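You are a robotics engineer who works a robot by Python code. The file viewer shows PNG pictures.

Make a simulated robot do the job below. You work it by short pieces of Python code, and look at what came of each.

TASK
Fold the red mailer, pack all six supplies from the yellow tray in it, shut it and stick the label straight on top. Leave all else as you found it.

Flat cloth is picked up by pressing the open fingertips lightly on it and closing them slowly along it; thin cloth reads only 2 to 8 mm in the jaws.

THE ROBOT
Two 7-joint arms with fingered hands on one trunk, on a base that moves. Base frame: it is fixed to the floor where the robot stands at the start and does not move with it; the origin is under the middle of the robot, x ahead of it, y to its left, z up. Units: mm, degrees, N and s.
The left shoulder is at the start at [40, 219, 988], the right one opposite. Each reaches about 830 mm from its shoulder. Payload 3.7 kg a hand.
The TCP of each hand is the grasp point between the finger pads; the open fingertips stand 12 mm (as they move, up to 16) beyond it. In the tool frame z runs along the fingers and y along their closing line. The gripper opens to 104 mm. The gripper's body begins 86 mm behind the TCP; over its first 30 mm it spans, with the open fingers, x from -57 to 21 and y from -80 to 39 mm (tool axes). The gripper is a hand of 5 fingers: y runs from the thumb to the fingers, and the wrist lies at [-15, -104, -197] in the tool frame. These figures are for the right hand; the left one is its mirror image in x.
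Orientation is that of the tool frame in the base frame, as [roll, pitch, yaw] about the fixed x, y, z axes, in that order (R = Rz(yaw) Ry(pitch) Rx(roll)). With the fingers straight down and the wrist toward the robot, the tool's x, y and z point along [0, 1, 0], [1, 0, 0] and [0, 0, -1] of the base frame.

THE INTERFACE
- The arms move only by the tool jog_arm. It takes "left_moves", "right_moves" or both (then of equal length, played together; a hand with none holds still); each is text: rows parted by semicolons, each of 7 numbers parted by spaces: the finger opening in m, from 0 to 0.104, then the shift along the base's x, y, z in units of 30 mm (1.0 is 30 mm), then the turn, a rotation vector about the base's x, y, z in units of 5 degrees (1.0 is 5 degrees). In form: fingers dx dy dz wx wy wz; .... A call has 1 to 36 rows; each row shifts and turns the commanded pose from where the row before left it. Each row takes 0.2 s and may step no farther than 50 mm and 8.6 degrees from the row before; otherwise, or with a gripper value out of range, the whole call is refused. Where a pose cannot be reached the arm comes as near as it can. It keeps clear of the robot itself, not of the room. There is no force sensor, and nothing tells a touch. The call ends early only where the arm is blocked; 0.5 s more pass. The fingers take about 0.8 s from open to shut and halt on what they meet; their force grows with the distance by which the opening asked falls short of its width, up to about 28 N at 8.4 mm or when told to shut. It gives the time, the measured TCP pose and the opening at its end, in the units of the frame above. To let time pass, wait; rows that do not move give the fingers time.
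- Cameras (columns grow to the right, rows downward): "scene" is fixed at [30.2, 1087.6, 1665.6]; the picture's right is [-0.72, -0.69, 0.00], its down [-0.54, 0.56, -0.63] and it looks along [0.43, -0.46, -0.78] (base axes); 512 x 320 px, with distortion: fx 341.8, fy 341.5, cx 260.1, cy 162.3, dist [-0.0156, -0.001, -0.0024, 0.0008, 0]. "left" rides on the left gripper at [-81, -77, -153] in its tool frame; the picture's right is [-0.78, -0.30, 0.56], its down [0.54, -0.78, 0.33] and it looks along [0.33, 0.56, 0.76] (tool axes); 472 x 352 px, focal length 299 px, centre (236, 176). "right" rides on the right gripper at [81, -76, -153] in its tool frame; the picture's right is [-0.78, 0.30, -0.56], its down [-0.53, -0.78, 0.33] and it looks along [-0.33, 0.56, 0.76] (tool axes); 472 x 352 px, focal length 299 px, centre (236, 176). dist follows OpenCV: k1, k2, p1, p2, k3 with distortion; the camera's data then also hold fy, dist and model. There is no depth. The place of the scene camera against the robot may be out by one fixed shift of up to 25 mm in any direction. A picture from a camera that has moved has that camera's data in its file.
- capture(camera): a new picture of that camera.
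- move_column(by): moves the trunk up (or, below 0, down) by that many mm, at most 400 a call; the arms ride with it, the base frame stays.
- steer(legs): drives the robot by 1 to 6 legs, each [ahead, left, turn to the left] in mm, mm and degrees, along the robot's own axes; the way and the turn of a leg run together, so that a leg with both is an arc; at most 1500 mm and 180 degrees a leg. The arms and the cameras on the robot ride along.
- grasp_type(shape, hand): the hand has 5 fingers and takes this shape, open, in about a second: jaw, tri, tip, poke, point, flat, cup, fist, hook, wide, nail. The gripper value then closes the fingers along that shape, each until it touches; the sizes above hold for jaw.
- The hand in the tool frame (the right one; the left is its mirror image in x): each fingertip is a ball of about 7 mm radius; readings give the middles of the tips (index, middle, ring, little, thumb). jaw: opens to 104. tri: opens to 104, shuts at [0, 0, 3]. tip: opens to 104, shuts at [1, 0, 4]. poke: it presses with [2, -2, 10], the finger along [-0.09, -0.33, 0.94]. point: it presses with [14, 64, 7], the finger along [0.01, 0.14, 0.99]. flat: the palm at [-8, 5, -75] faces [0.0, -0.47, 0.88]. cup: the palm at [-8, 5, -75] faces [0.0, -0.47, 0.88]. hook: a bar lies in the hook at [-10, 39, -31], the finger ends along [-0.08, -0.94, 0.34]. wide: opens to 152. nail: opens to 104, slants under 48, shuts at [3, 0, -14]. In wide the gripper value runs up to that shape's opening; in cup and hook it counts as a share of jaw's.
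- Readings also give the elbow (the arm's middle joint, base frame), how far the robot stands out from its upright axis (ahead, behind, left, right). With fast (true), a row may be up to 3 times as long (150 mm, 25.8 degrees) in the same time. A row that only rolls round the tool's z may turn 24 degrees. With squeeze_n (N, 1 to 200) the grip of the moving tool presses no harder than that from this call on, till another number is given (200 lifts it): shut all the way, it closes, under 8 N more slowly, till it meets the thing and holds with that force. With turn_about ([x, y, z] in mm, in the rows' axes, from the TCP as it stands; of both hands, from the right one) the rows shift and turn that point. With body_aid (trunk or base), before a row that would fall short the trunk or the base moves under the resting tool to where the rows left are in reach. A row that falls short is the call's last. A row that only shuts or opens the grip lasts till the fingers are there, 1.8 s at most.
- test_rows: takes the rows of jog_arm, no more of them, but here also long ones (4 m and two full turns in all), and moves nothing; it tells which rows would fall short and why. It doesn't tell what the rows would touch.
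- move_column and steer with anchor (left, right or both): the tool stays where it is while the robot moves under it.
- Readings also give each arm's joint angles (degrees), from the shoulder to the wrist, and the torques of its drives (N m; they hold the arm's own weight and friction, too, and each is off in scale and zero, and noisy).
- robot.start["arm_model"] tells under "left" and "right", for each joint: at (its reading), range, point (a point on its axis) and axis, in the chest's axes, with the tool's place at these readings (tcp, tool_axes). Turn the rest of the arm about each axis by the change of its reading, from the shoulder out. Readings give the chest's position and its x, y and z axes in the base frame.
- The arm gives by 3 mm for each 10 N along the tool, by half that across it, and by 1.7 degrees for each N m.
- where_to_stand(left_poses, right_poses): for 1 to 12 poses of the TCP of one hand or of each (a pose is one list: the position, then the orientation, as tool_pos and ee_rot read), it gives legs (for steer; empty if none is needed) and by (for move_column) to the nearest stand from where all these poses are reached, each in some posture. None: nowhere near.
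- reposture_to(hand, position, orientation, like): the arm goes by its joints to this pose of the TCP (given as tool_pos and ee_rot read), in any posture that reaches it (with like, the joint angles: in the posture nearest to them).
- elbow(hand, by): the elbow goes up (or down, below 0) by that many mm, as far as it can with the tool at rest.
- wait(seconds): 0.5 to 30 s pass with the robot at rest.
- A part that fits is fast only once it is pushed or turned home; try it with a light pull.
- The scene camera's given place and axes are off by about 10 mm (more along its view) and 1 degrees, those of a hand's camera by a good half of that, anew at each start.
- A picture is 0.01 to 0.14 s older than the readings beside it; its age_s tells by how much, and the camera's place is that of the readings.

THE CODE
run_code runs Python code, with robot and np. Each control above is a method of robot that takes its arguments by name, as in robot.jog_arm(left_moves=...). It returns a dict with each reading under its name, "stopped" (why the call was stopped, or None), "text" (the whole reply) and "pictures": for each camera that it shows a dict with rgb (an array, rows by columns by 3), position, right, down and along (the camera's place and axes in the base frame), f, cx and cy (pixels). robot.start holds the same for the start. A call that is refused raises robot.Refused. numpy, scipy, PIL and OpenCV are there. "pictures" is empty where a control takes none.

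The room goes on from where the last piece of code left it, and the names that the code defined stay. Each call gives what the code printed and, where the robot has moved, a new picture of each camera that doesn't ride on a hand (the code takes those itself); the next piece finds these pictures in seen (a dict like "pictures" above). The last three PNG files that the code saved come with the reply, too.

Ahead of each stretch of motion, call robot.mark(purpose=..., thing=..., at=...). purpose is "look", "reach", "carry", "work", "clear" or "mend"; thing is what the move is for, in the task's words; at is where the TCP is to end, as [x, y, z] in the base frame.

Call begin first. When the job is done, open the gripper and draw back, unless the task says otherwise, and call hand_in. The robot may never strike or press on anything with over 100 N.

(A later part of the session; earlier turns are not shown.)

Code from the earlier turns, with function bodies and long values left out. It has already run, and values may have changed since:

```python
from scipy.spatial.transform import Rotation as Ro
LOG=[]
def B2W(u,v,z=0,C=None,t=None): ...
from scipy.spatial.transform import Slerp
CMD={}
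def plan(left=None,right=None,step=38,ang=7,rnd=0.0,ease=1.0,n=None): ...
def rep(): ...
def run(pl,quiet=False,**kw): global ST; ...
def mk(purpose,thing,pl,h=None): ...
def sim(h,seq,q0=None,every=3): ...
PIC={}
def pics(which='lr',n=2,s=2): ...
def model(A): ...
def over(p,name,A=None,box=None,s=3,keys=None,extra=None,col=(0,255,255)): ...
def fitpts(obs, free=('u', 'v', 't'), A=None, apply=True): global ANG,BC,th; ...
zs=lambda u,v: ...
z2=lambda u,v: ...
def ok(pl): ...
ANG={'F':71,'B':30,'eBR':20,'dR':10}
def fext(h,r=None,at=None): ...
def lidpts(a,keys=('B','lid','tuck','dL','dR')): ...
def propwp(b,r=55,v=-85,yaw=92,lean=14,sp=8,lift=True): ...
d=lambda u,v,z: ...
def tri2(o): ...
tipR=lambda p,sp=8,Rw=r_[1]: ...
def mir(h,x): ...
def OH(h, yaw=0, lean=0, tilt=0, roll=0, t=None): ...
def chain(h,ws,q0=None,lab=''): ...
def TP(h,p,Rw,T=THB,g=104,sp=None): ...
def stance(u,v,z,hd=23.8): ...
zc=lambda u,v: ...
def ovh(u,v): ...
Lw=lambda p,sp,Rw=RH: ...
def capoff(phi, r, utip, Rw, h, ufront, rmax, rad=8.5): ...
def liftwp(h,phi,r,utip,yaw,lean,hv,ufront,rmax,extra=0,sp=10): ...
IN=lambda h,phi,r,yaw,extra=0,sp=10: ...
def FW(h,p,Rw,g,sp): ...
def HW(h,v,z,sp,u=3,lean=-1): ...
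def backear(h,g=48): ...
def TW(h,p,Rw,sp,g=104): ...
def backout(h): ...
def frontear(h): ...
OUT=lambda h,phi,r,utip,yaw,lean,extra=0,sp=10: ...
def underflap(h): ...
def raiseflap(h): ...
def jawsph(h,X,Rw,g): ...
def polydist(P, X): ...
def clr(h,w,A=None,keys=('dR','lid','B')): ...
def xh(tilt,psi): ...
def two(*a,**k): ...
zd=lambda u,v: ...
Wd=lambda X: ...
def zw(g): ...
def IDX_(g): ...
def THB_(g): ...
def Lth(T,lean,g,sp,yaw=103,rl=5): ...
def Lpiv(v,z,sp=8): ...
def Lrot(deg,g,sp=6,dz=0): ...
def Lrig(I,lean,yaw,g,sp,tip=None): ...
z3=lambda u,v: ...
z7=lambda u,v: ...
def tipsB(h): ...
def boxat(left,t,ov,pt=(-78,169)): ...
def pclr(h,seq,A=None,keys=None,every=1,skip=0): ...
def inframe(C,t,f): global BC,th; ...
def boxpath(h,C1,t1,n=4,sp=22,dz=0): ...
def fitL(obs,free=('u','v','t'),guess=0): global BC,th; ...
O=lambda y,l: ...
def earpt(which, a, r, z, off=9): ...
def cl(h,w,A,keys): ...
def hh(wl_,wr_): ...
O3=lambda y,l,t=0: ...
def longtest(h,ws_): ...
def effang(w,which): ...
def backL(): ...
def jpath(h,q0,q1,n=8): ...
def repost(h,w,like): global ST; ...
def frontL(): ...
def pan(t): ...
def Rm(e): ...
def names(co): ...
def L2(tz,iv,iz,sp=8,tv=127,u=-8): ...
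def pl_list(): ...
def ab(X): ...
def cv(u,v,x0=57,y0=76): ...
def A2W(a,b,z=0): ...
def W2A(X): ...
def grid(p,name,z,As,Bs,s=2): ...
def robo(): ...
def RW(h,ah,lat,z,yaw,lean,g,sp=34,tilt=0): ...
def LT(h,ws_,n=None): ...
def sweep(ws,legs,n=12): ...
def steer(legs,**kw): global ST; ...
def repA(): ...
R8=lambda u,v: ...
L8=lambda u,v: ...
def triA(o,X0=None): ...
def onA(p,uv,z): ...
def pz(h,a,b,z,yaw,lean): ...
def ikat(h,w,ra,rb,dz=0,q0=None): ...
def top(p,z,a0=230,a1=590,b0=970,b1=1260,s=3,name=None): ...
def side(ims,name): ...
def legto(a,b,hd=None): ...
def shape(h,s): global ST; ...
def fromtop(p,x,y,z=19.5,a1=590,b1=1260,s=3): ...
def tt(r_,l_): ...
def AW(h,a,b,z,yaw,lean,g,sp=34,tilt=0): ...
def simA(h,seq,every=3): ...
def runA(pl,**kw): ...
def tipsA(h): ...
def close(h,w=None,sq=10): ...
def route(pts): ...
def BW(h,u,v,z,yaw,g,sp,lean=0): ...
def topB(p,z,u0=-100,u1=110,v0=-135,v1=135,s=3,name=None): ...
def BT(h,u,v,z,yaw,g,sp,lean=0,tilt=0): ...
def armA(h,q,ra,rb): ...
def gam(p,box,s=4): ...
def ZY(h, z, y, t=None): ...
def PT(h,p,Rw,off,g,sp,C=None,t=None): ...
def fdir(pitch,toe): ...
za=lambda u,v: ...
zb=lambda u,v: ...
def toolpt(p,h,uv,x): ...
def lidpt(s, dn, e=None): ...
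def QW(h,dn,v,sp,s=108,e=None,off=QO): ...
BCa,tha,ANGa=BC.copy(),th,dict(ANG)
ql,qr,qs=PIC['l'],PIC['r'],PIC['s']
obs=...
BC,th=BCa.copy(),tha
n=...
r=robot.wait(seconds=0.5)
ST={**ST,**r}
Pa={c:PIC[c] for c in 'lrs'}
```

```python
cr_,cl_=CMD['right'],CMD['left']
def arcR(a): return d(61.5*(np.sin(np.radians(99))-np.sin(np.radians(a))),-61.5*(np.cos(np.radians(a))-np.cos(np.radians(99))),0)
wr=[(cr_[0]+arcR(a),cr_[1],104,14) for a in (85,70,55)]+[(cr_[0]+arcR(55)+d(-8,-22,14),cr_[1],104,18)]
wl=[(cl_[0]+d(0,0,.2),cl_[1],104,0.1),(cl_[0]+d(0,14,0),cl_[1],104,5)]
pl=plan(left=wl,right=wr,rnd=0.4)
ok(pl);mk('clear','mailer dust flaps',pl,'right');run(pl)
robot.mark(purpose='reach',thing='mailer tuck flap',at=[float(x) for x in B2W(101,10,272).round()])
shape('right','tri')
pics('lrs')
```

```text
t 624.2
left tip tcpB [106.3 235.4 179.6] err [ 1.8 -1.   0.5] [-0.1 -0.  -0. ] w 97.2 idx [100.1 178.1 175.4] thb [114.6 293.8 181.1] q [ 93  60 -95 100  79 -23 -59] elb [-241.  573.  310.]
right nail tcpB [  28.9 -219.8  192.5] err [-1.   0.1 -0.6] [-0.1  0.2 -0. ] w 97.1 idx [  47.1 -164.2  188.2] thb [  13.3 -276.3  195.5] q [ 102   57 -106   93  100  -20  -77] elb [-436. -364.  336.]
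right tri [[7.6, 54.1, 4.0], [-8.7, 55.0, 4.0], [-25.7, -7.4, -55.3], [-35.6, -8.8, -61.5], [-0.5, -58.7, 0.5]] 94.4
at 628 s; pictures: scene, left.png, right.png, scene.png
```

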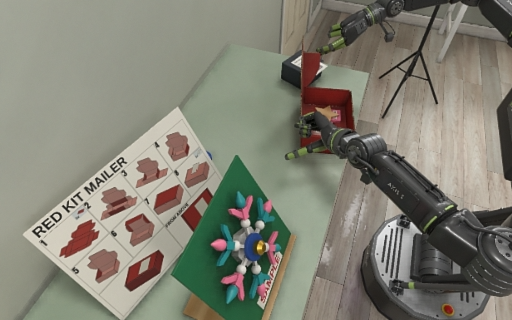

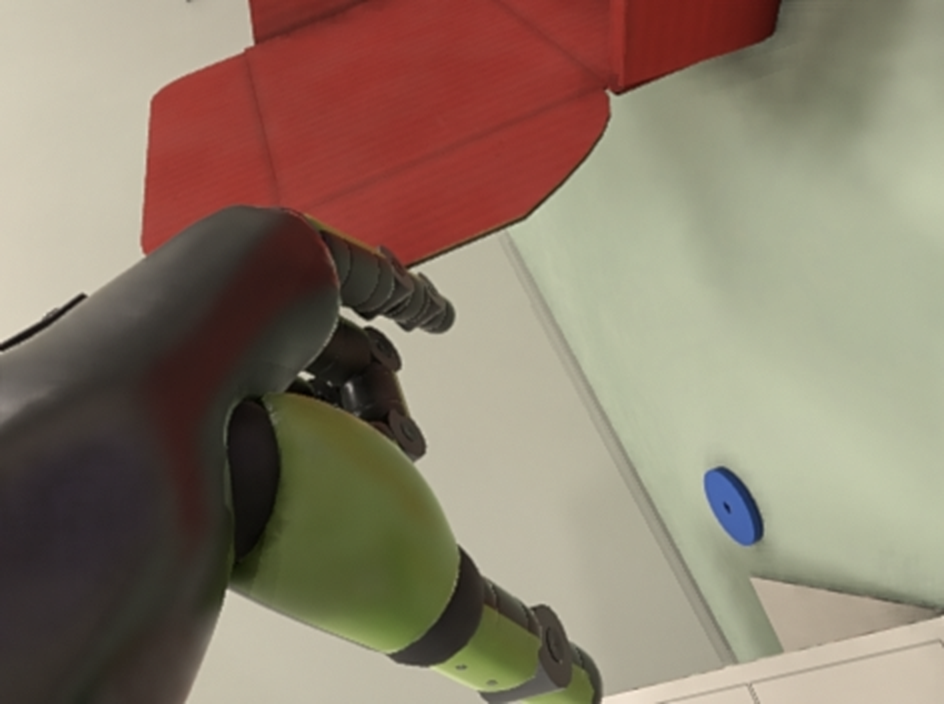

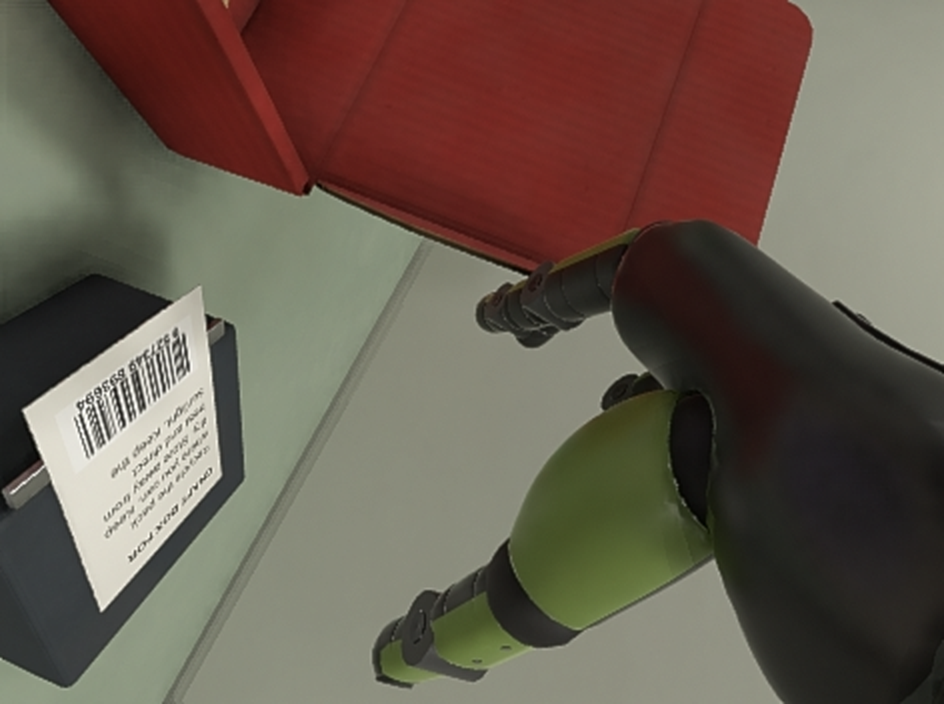

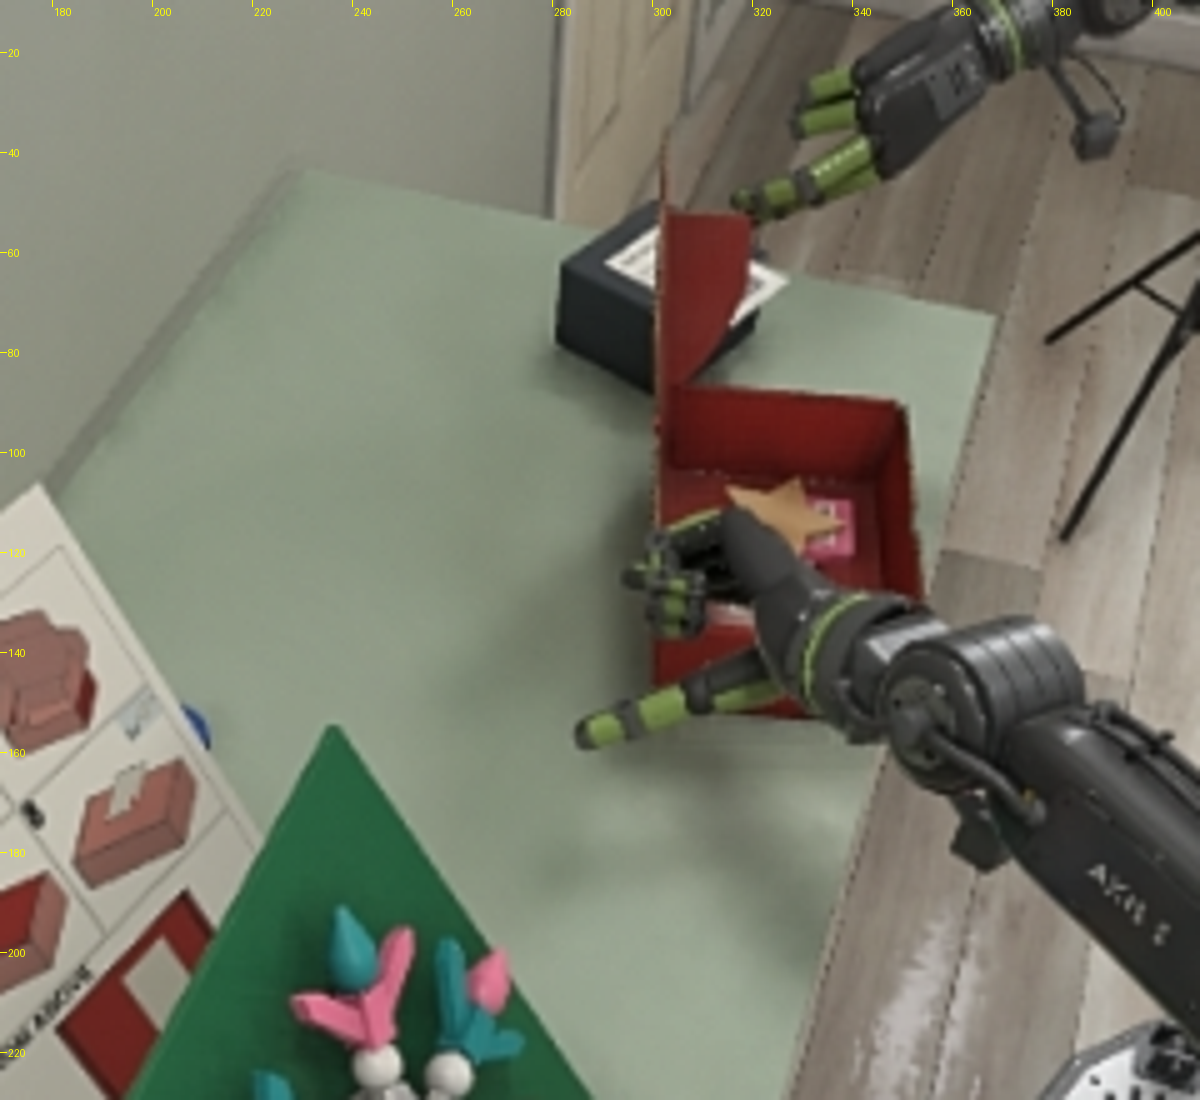

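```python
ql,qr,qs=PIC['l'],PIC['r'],PIC['s']
obs=[(ql,('dL',4),z2(525,218)),(ql,('dL',0),z2(605,91)),(ql,(79,118.5,72),z2(617,96)),(ql,('lid',1),z2(245,49)),(ql,(79,118,-1.5),z2(774,36)),
     (qr,(79,-118.5,72),z2(305,195)),(qr,(79,-118,-1.5),z2(168,149)),(qr,('tuck',4),z2(813,32)),(qr,('dR',0),z2(316,183)),
     (qs,('dR',5),zs(750,215)),(qs,('dR',4),zs(747,287)),(qs,(-78,-117,72),zs(901,401)),(qs,('lid',1),zs(667,210))]
fitpts(obs,('u','v','t','lid','dL','dR','z'),A={**ANG,'dR':55},apply=False)
fitpts(obs,('u','v','t','lid','dL','dR'),A={**ANG,'dR':55})
for h in('left','right'): print(h,tipsB(h)[[0,1,4]].tolist())
print(W2A(BC))
over(PIC['l'],'o.png',s=2);over(PIC['r'],'o2.png',s=2);over(PIC['s'],'o3.png',box=(250,20,410,190),s=6)
```

```text
{'u': np.float64(0.7), 'v': np.float64(-10.4), 't': np.float64(2.4), 'lid': np.float64(2.7), 'dL': np.float64(0.8), 'dR': np.float64(57.9), 'z': np.float64(-3.8)} res [-1.9  0.2 -0.8  0.2  0.6 -3.4 -0.6  2.7 -1.2  1.8 -2.3  0.1 -0.5 -0.1
 -0.5 -3.4 -0.1 -1.4 -0.7  1.3 -1.   0.7 -0.9  0.3  0.1 -0.1]
{'u': np.float64(-1.5), 'v': np.float64(-10.0), 't': np.float64(1.9), 'lid': np.float64(1.4), 'dL': np.float64(2.6), 'dR': np.float64(59.4)} res [-7.3  0.3 -5.  -0.1 -3.7 -3.6 -3.2  3.6 -4.9  1.4  0.2 -0.3  1.1 -0.8
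  0.9  0.1  2.5 -1.7 -0.   0.3 -0.1 -0.2  0.2 -0.3  0.2 -1.2]
pose [433.5 326.2 853.6] 37.82
left [[107.8, 184.7, 175.3], [80.6, 250.8, 210.4], [126.2, 299.8, 181.0]]
right [[39.8, -159.5, 181.2], [48.1, -160.5, 195.2], [6.1, -266.6, 195.4]]
[ 97.17749285 123.81937934   3.1       ]
at 628 s; pictures: o.png, o2.png, o3.png
```

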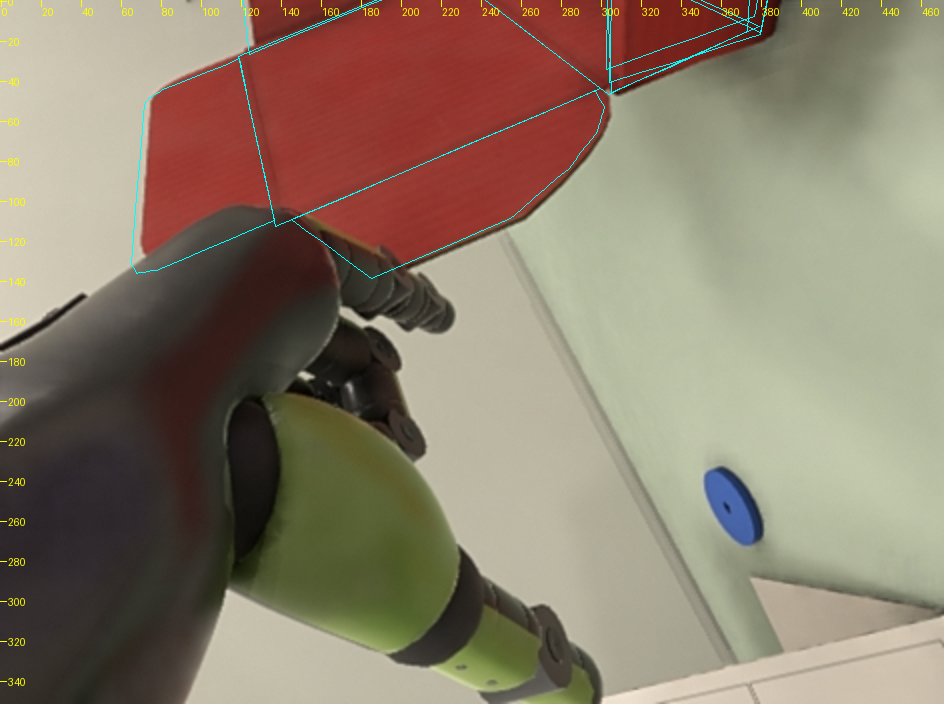

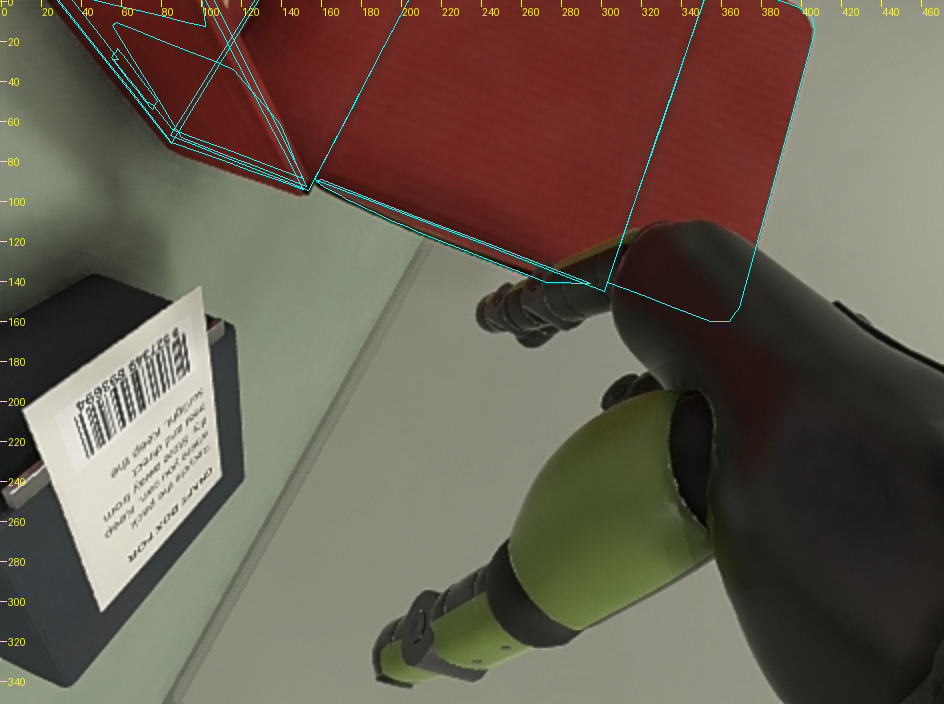

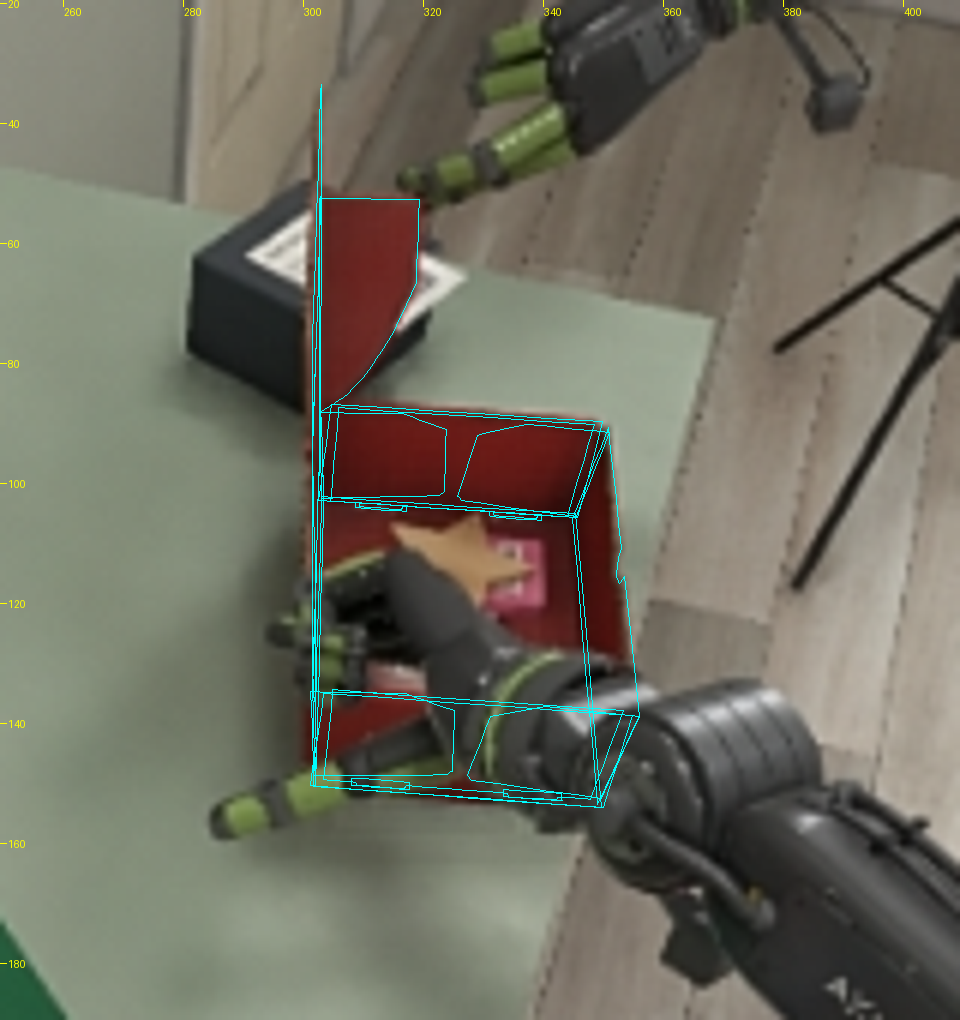

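```python
ANG['lid']=2.2
Hk=np.array(lidpt(150.5,0))+[0.5,-2.5];e0=180-ANG['B']-ANG['lid'];print(Hk,e0)
def TK(a,lean,g,sp,r=50,v=10,du=0,dz=0):
    e=np.radians(e0-a);p=(Hk[0]-r*np.cos(e)+du,v,Hk[1]+r*np.sin(e)+dz);Rw=OH('right',0,lean)
    return (B2W(*p)-Rw@np.array([0,0,3.]),Rw,g,sp)
Rm1=Slerp([0,1],Ro.from_matrix([CMD['right'][1],OH('right',0,20)]))
wr=[(B2W(15,-215,265),Rm1(0.25).as_matrix(),90,36),(B2W(50,-90,335),Rm1(0.7).as_matrix(),64,38),TK(0,20,50,30,r=105,du=-6),TK(0,20,44,20,r=72),TK(0,20,40,14)]
pl=plan(right=wr,rnd=0.6)
pclr('right',pl['right']);print([hh(CMD['left'],w) for w in pl['right']][::2]);sim('right',pl['right'],every=4)
ok(pl)
```

```text
[ 96.87336886 217.561015  ] 94.8
right 17 {'lid': (34, 16), 'tuck': (11, 16), 'dR': (11, 0)}
[317, 333, 321, 294, 268, 230, 189, 167, 159]
   0 [ 94  58 -91  93  91 -27 -69] e0 elb [-443. -342.  312.] wr [-163. -254.  321.]
   4 [ 89  51 -70  94  72 -47 -27] e0 elb [-411. -328.  306.] wr [-160. -213.  406.]
   8 [ 95  34 -66  88  59 -64  11] e0 elb [-337. -272.  333.] wr [-128. -115.  465.]
   12 [ 99  16 -71  72  53 -69  41] e0 elb [-280. -187.  357.] wr [-72. -14. 471.]
   16 [ 95  16 -75  75  49 -66  48] e0 elb [-277. -189.  332.] wr [-66.  -5. 420.]
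at 630 s; pictures: scene
```

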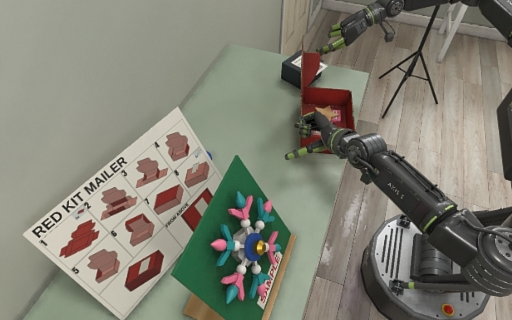

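```python
mk('reach','mailer tuck flap',pl);run(pl)
pics('lrs')
over(PIC['l'],'o.png',s=2);over(PIC['r'],'o2.png',s=2)
```

```text
t 634.3
left tip tcpB [116.6 243.3 180.4] err [2.5 0.5 1.3] [-0.1 -0.  -0. ] w 97.2 idx [108.6 186.3 176.2] thb [126.9 301.4 181.9] q [ 93  60 -95 100  79 -24 -59] elb [-218.  592.  309.]
right tri tcpB [100.5   9.6 270.2] err [ 0.5 -0.4 -0. ] [ 0.   0.2 -0.1] w 39.4 idx [127.3  17.4 275.6] thb [ 75.1   9.5 257.9] q [ 116   16 -110   75   71  -47   61] elb [-306. -181.  433.]
at 636 s; pictures: scene, scene.png, o.png, o2.png
```

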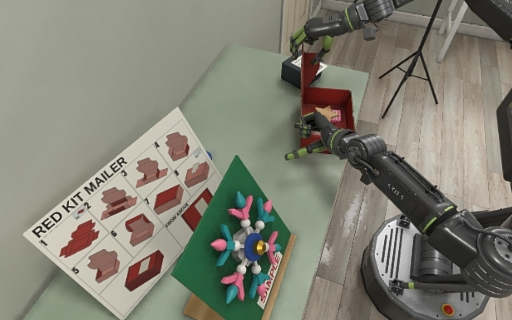

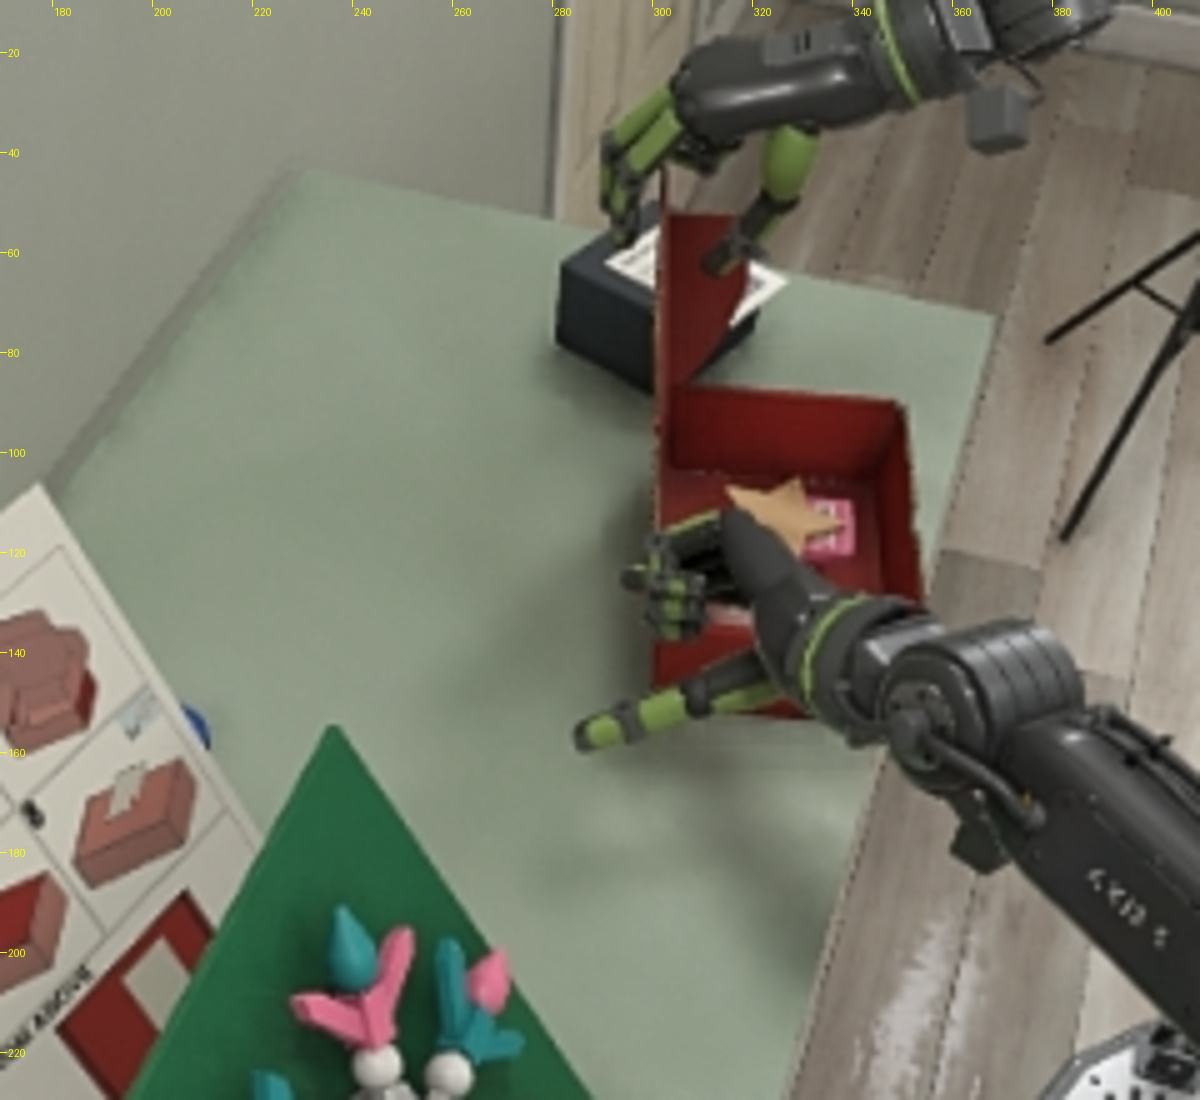

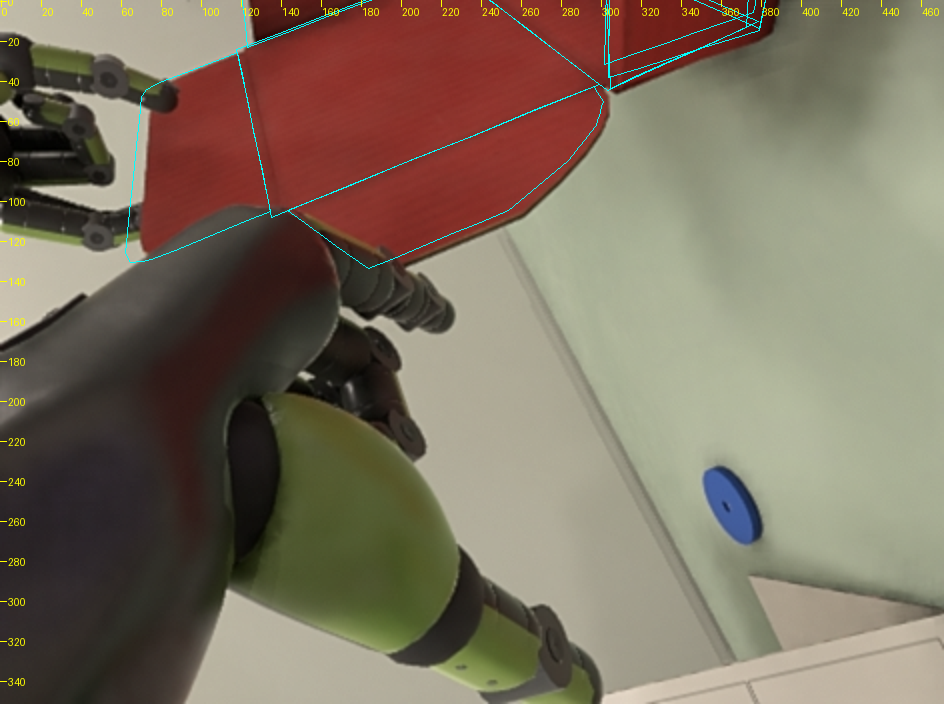

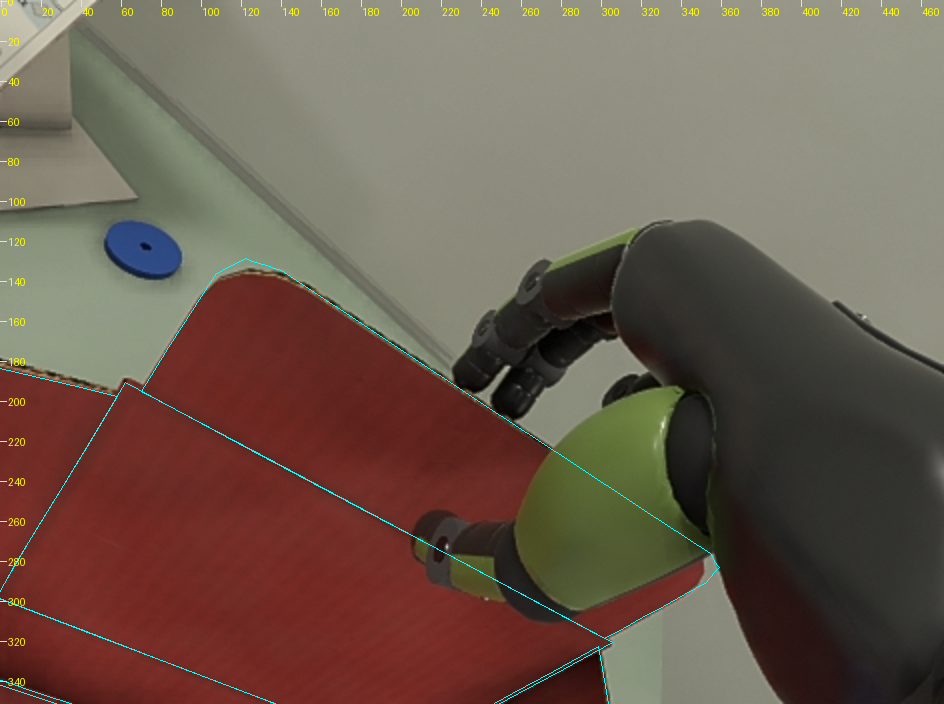

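```python
robot.mark(purpose='work',thing='mailer tuck flap',at=[float(x) for x in TK(50,52,0,10)[0].round()])
close('right',sq=200);rep()
wr=[TK(a,l,0,8) for a,l in((10,29),(20,36),(30,42),(40,47),(50,52))]
pl=plan(right=wr,rnd=0.3)
ok(pl);run(pl);print(fext('right').round(1),tipsB('right')[[0,1,4]])
pics('lrs')
over(PIC['l'],'o.png',{**ANG,'tuck':50},s=2);over(PIC['r'],'o2.png',{**ANG,'tuck':50},s=2)
```

```text
w 0.0 [[194.3, 169.6, 271.0], [199.0, 151.8, 271.9], [185.3, 157.2, 267.7]] [-0.9  1.  -1.4]
left tip tcpB [116.7 243.2 180.3] err [2.5 0.5 1.2] [-0.1 -0.  -0. ] w 97.2 idx [108.6 186.2 176.1] thb [127.  301.3 181.8] q [ 93  60 -95 100  79 -24 -59] elb [-218.  592.  309.]
right tri tcpB [100.1  10.7 269.8] err [ 0.1  0.7 -0.4] [ 0.1  0.2 -0.1] w 0.0 idx [105.4  20.9 267.9] thb [ 93.6  11.  264.6] q [ 116   16 -110   75   71  -47   61] elb [-303. -177.  433.]
t 640.5
left tip tcpB [114.1 241.4 180.3] err [-0.  -1.4  1.2] [-0.1 -0.  -0. ] w 97.2 idx [106.1 184.4 176.1] thb [124.4 299.5 181.8] q [ 93  60 -95 100  79 -24 -59] elb [-217.  591.  308.]
right tri tcpB [ 56.6   9.4 263. ] err [-2.5 -0.6  8.4] [ 0.4 -0.2 -0.1] w 0.0 idx [ 61.9  20.5 264.3] thb [ 54.8  10.2 257.8] q [ 107   28 -110  106    3  -61  108] elb [-325. -238.  374.]
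[-1.9 -0.6  7.8] [[ 61.9  20.5 264.3]
 [ 63.6   3.  265.8]
 [ 54.8  10.2 257.8]]
at 643 s; pictures: scene, scene.png, o.png, o2.png
```

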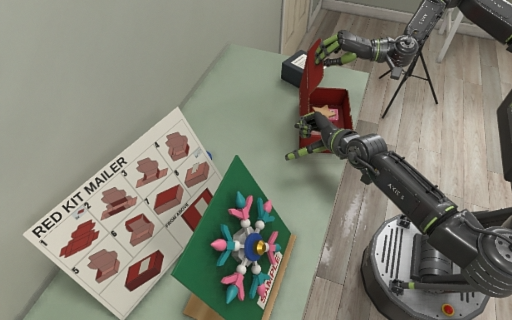

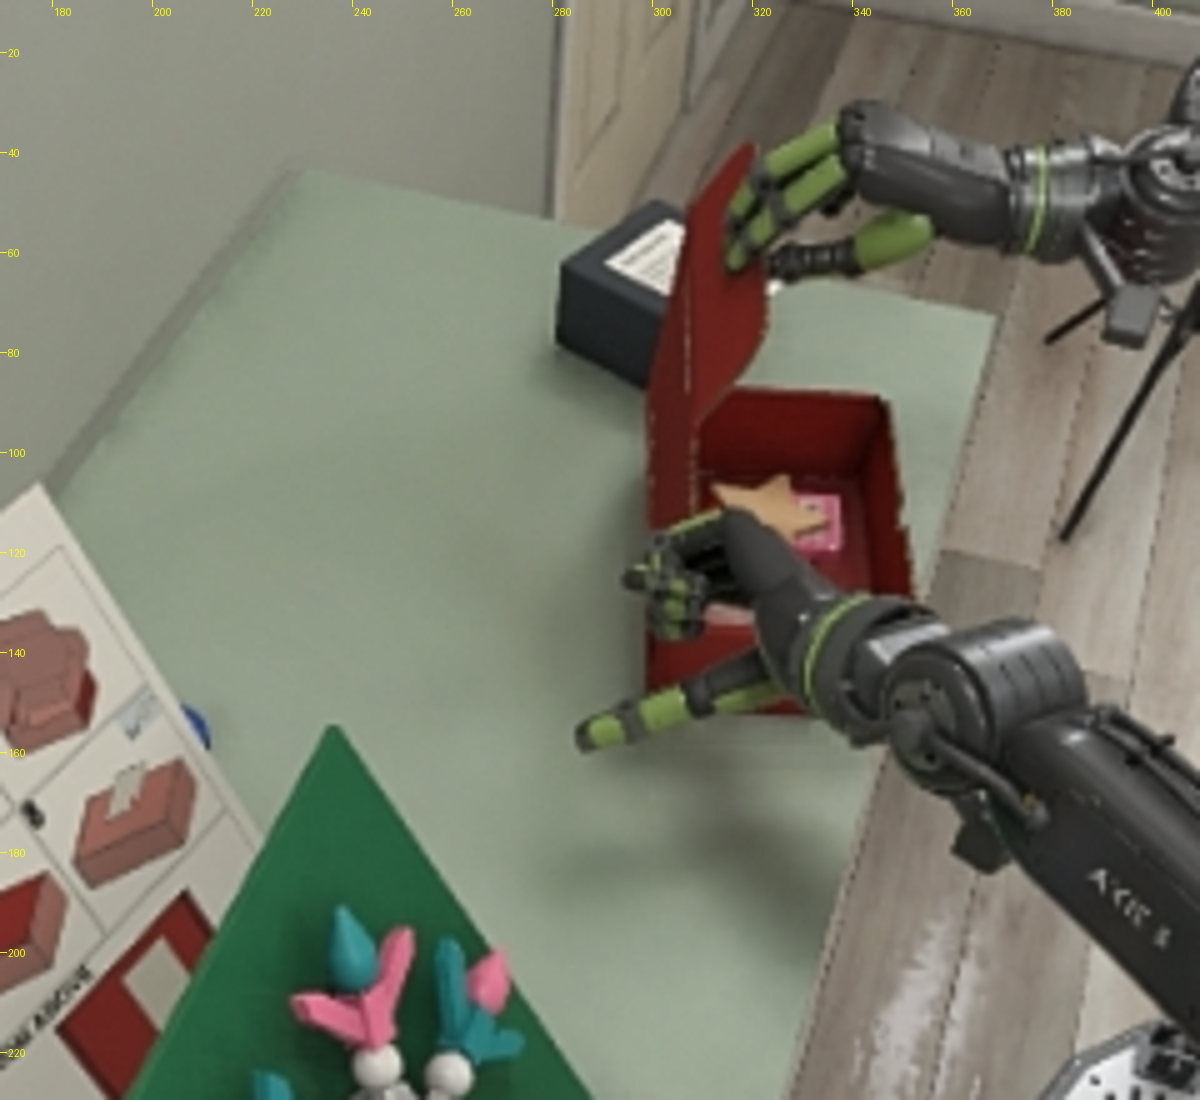

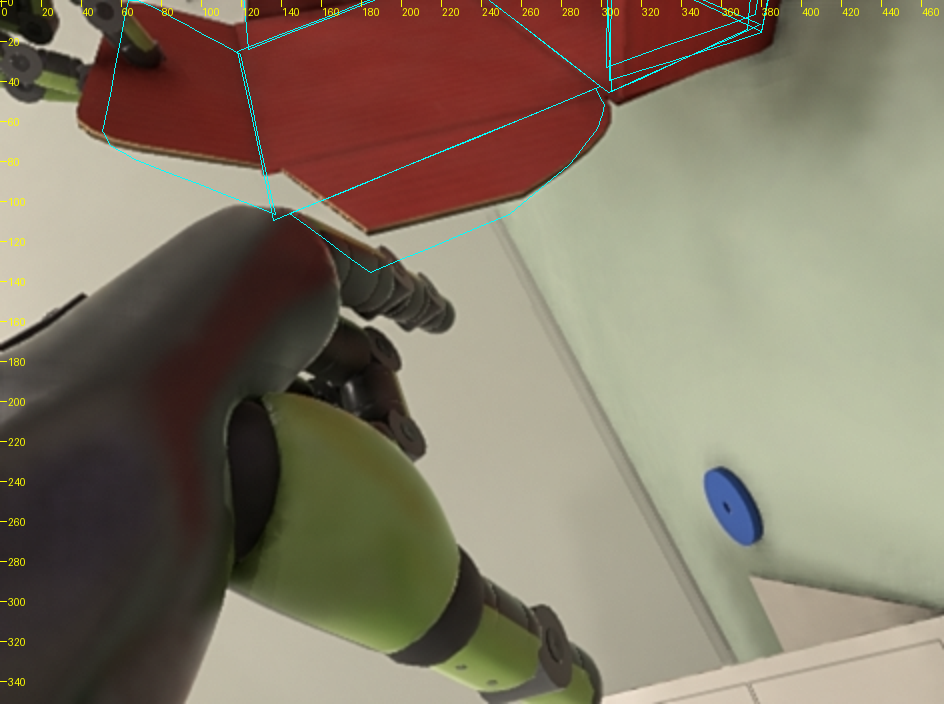

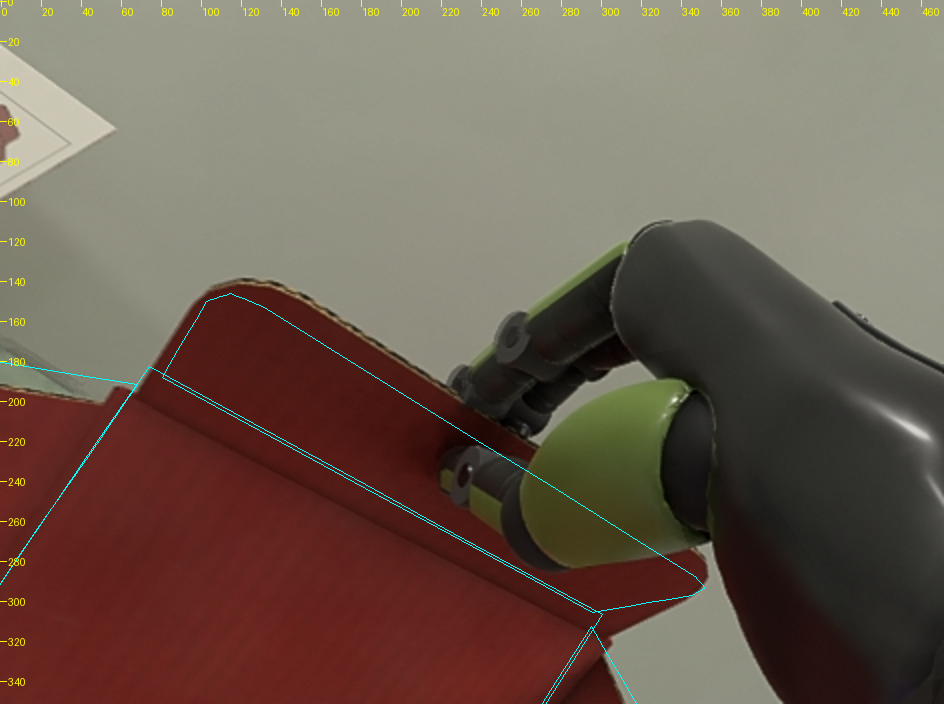

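```python
wr=[TK(a,l,0,9,du=du,dz=-3) for a,l,du in((60,56,4),(72,61,8),(84,66,10),(96,71,10))]
pl=plan(right=wr,rnd=0.3)
ok(pl);mk('work','mailer tuck flap',pl);run(pl);print(fext('right').round(1),tipsB('right')[[0,1,4]])
pics('lrs')
```

```text
t 646.4
left tip tcpB [116.  242.7 180.4] err [ 1.9 -0.1  1.3] [-0.1 -0.  -0. ] w 97.2 idx [108.  185.7 176.2] thb [126.3 300.8 181.9] q [ 93  60 -95 100  79 -24 -59] elb [-217.  591.  308.]
right tri tcpB [ 52.8   9.9 222.5] err [-1.3 -0.1  8. ] [ 0.2 -1.   0.4] w 0.0 idx [ 58.   18.5 225.5] thb [ 53.5  10.4 214.5] q [  91   26 -114  103  -33  -74  122] elb [-307. -235.  301.]
[1.3 1.2 9.6] [[5.800e+01 1.850e+01 2.255e+02]
 [5.750e+01 2.000e-01 2.258e+02]
 [5.350e+01 1.040e+01 2.145e+02]]
at 648 s; pictures: scene, left.png, right.png, scene.png
```

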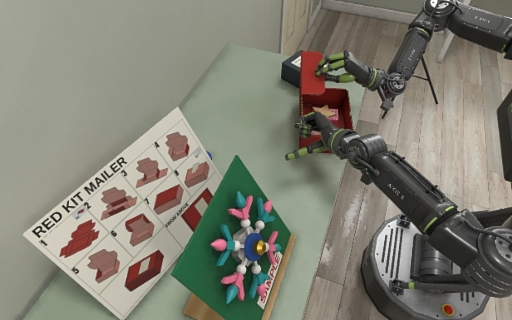

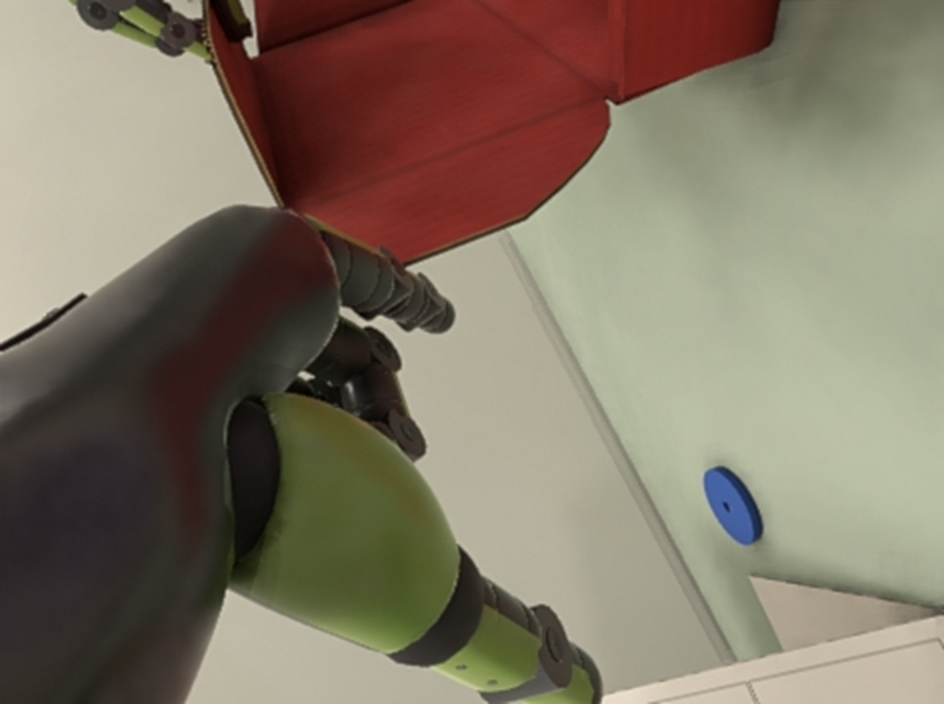

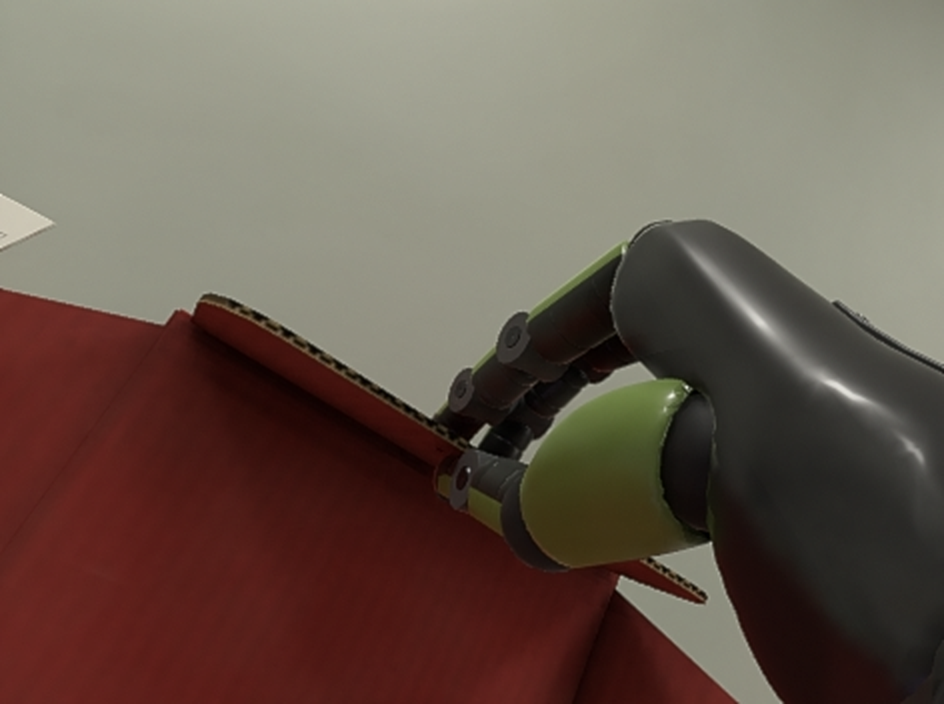

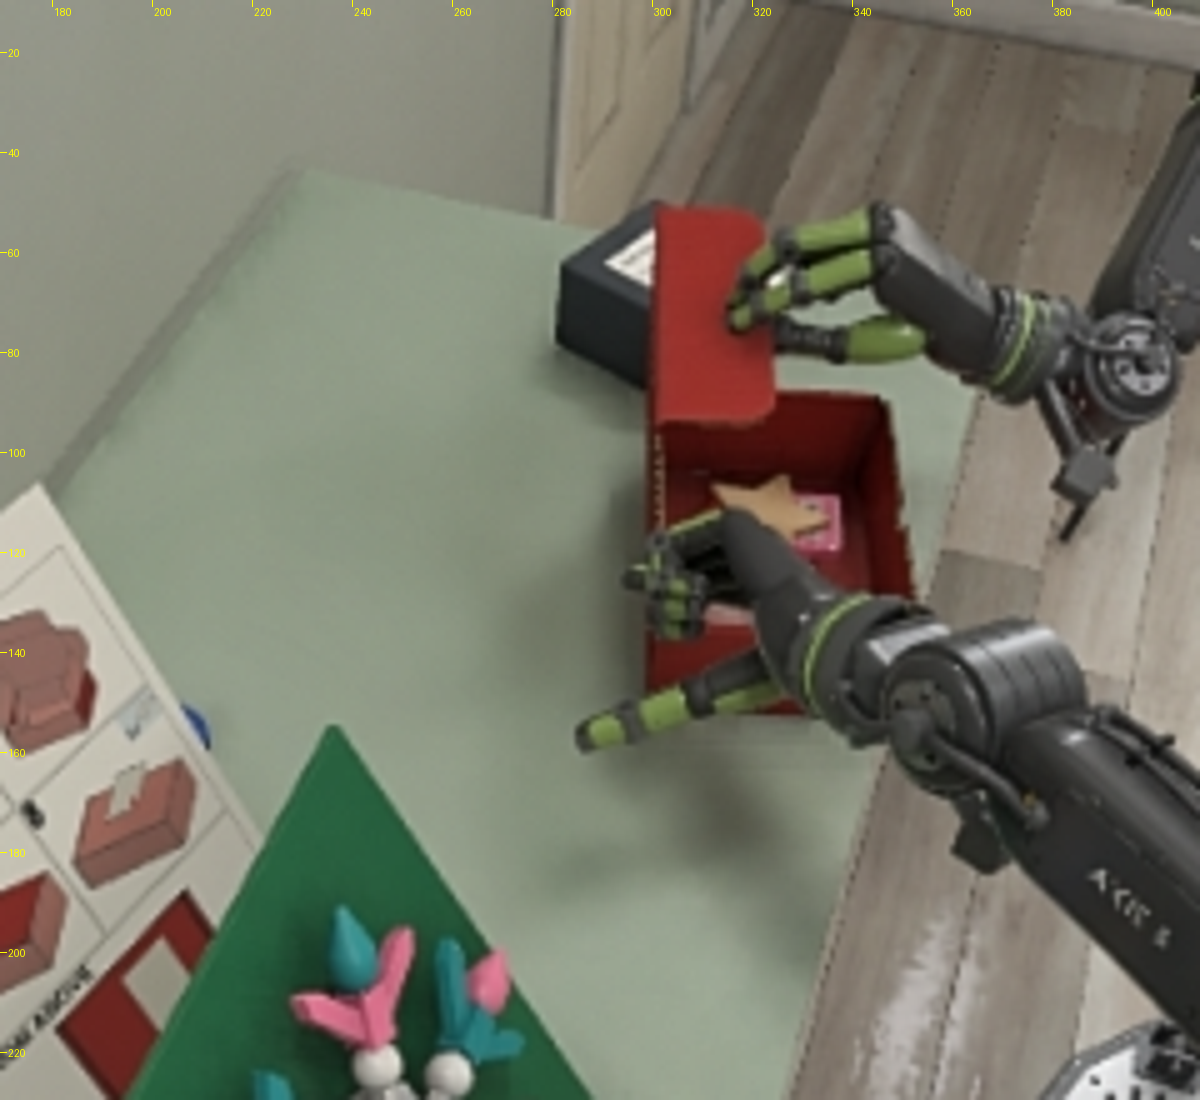

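```python
ql,qr,qs=PIC['l'],PIC['r'],PIC['s']
obs=[(ql,('dL',4),z2(525,218)),(ql,('dL',0),z2(606,99)),(ql,(79,118.5,72),z2(617,104)),(ql,(79,118,-1.5),z2(771,45)),(ql,('dR',6),z2(259,55)),
     (qr,('lid',2),z2(177,310)),(qr,('dL',6),z2(165,325)),(qr,('lid',1),z2(619,577)),(qr,('tuck',3),z2(705,600)),(qr,('tuck',4),z2(217,298)),
     (qs,(-78,-117,72),zs(884,398)),(qs,('tuck',0),zs(658,209)),(qs,('tuck',7),zs(657,422)),(qs,('tuck',4),zs(774,399)),(qs,('tuck',3),zs(766,230))]
fitpts(obs,('u','v','t','lid','dL','tuck','z'),A={**ANG,'tuck':88},apply=False)
fitpts(obs,('u','v','t','lid','dL','tuck'),A={**ANG,'tuck':88})
for h in('left','right'): print(h,tipsB(h)[[0,1,4]].tolist())
print(W2A(BC),model(ANG)['dL'].round().tolist())
over(PIC['l'],'o.png',s=2);over(PIC['r'],'o2.png',s=2);over(PIC['s'],'o3.png',box=(250,20,410,190),s=6)
```

```text
{'u': np.float64(5.5), 'v': np.float64(2.7), 't': np.float64(0.4), 'lid': np.float64(3.3), 'dL': np.float64(4.2), 'tuck': np.float64(91.9), 'z': np.float64(-2.7)} res [-2.8  0.2 -1.1  0.4  0.8 -2.8  0.4  1.8 -2.  -0.3 -0.8 -0.  -1.   1.2
  0.2 -1.7 -0.3 -1.  13.4  8.   1.7  1.2  0.9  1.6  0.1  1.4  0.4  3.9
  0.4  0.4]
{'u': np.float64(1.8), 'v': np.float64(5.7), 't': np.float64(-0.7), 'lid': np.float64(1.5), 'dL': np.float64(7.2), 'tuck': np.float64(95.1)} res [-6.3  0.3 -3.1 -0.  -1.1 -3.1 -0.6  1.3 -4.  -0.4 -0.5 -3.3 -0.5 -2.3
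  0.9 -4.5 -1.5 -3.1  9.4  4.8  3.7  1.5  1.3  1.2 -0.9  1.  -0.5  4.2
  0.7  0.6]
pose [431.4 331.8 853.6] 37.14
left [[104.1, 181.3, 176.2], [76.0, 247.1, 211.3], [121.0, 296.6, 181.9]]
right [[56.1, 13.5, 225.5], [55.8, -4.8, 225.8], [51.7, 5.4, 214.5]]
[ 97.52597377 129.74437199   3.1       ] [[84.0, 107.0, 73.0], [82.0, 123.0, 77.0], [82.0, 138.0, 88.0], [82.0, 153.0, 108.0], [83.0, 168.0, 138.0], [88.0, 168.0, 191.0], [98.0, 107.0, 213.0]]
at 648 s; pictures: o.png, o2.png, o3.png
```

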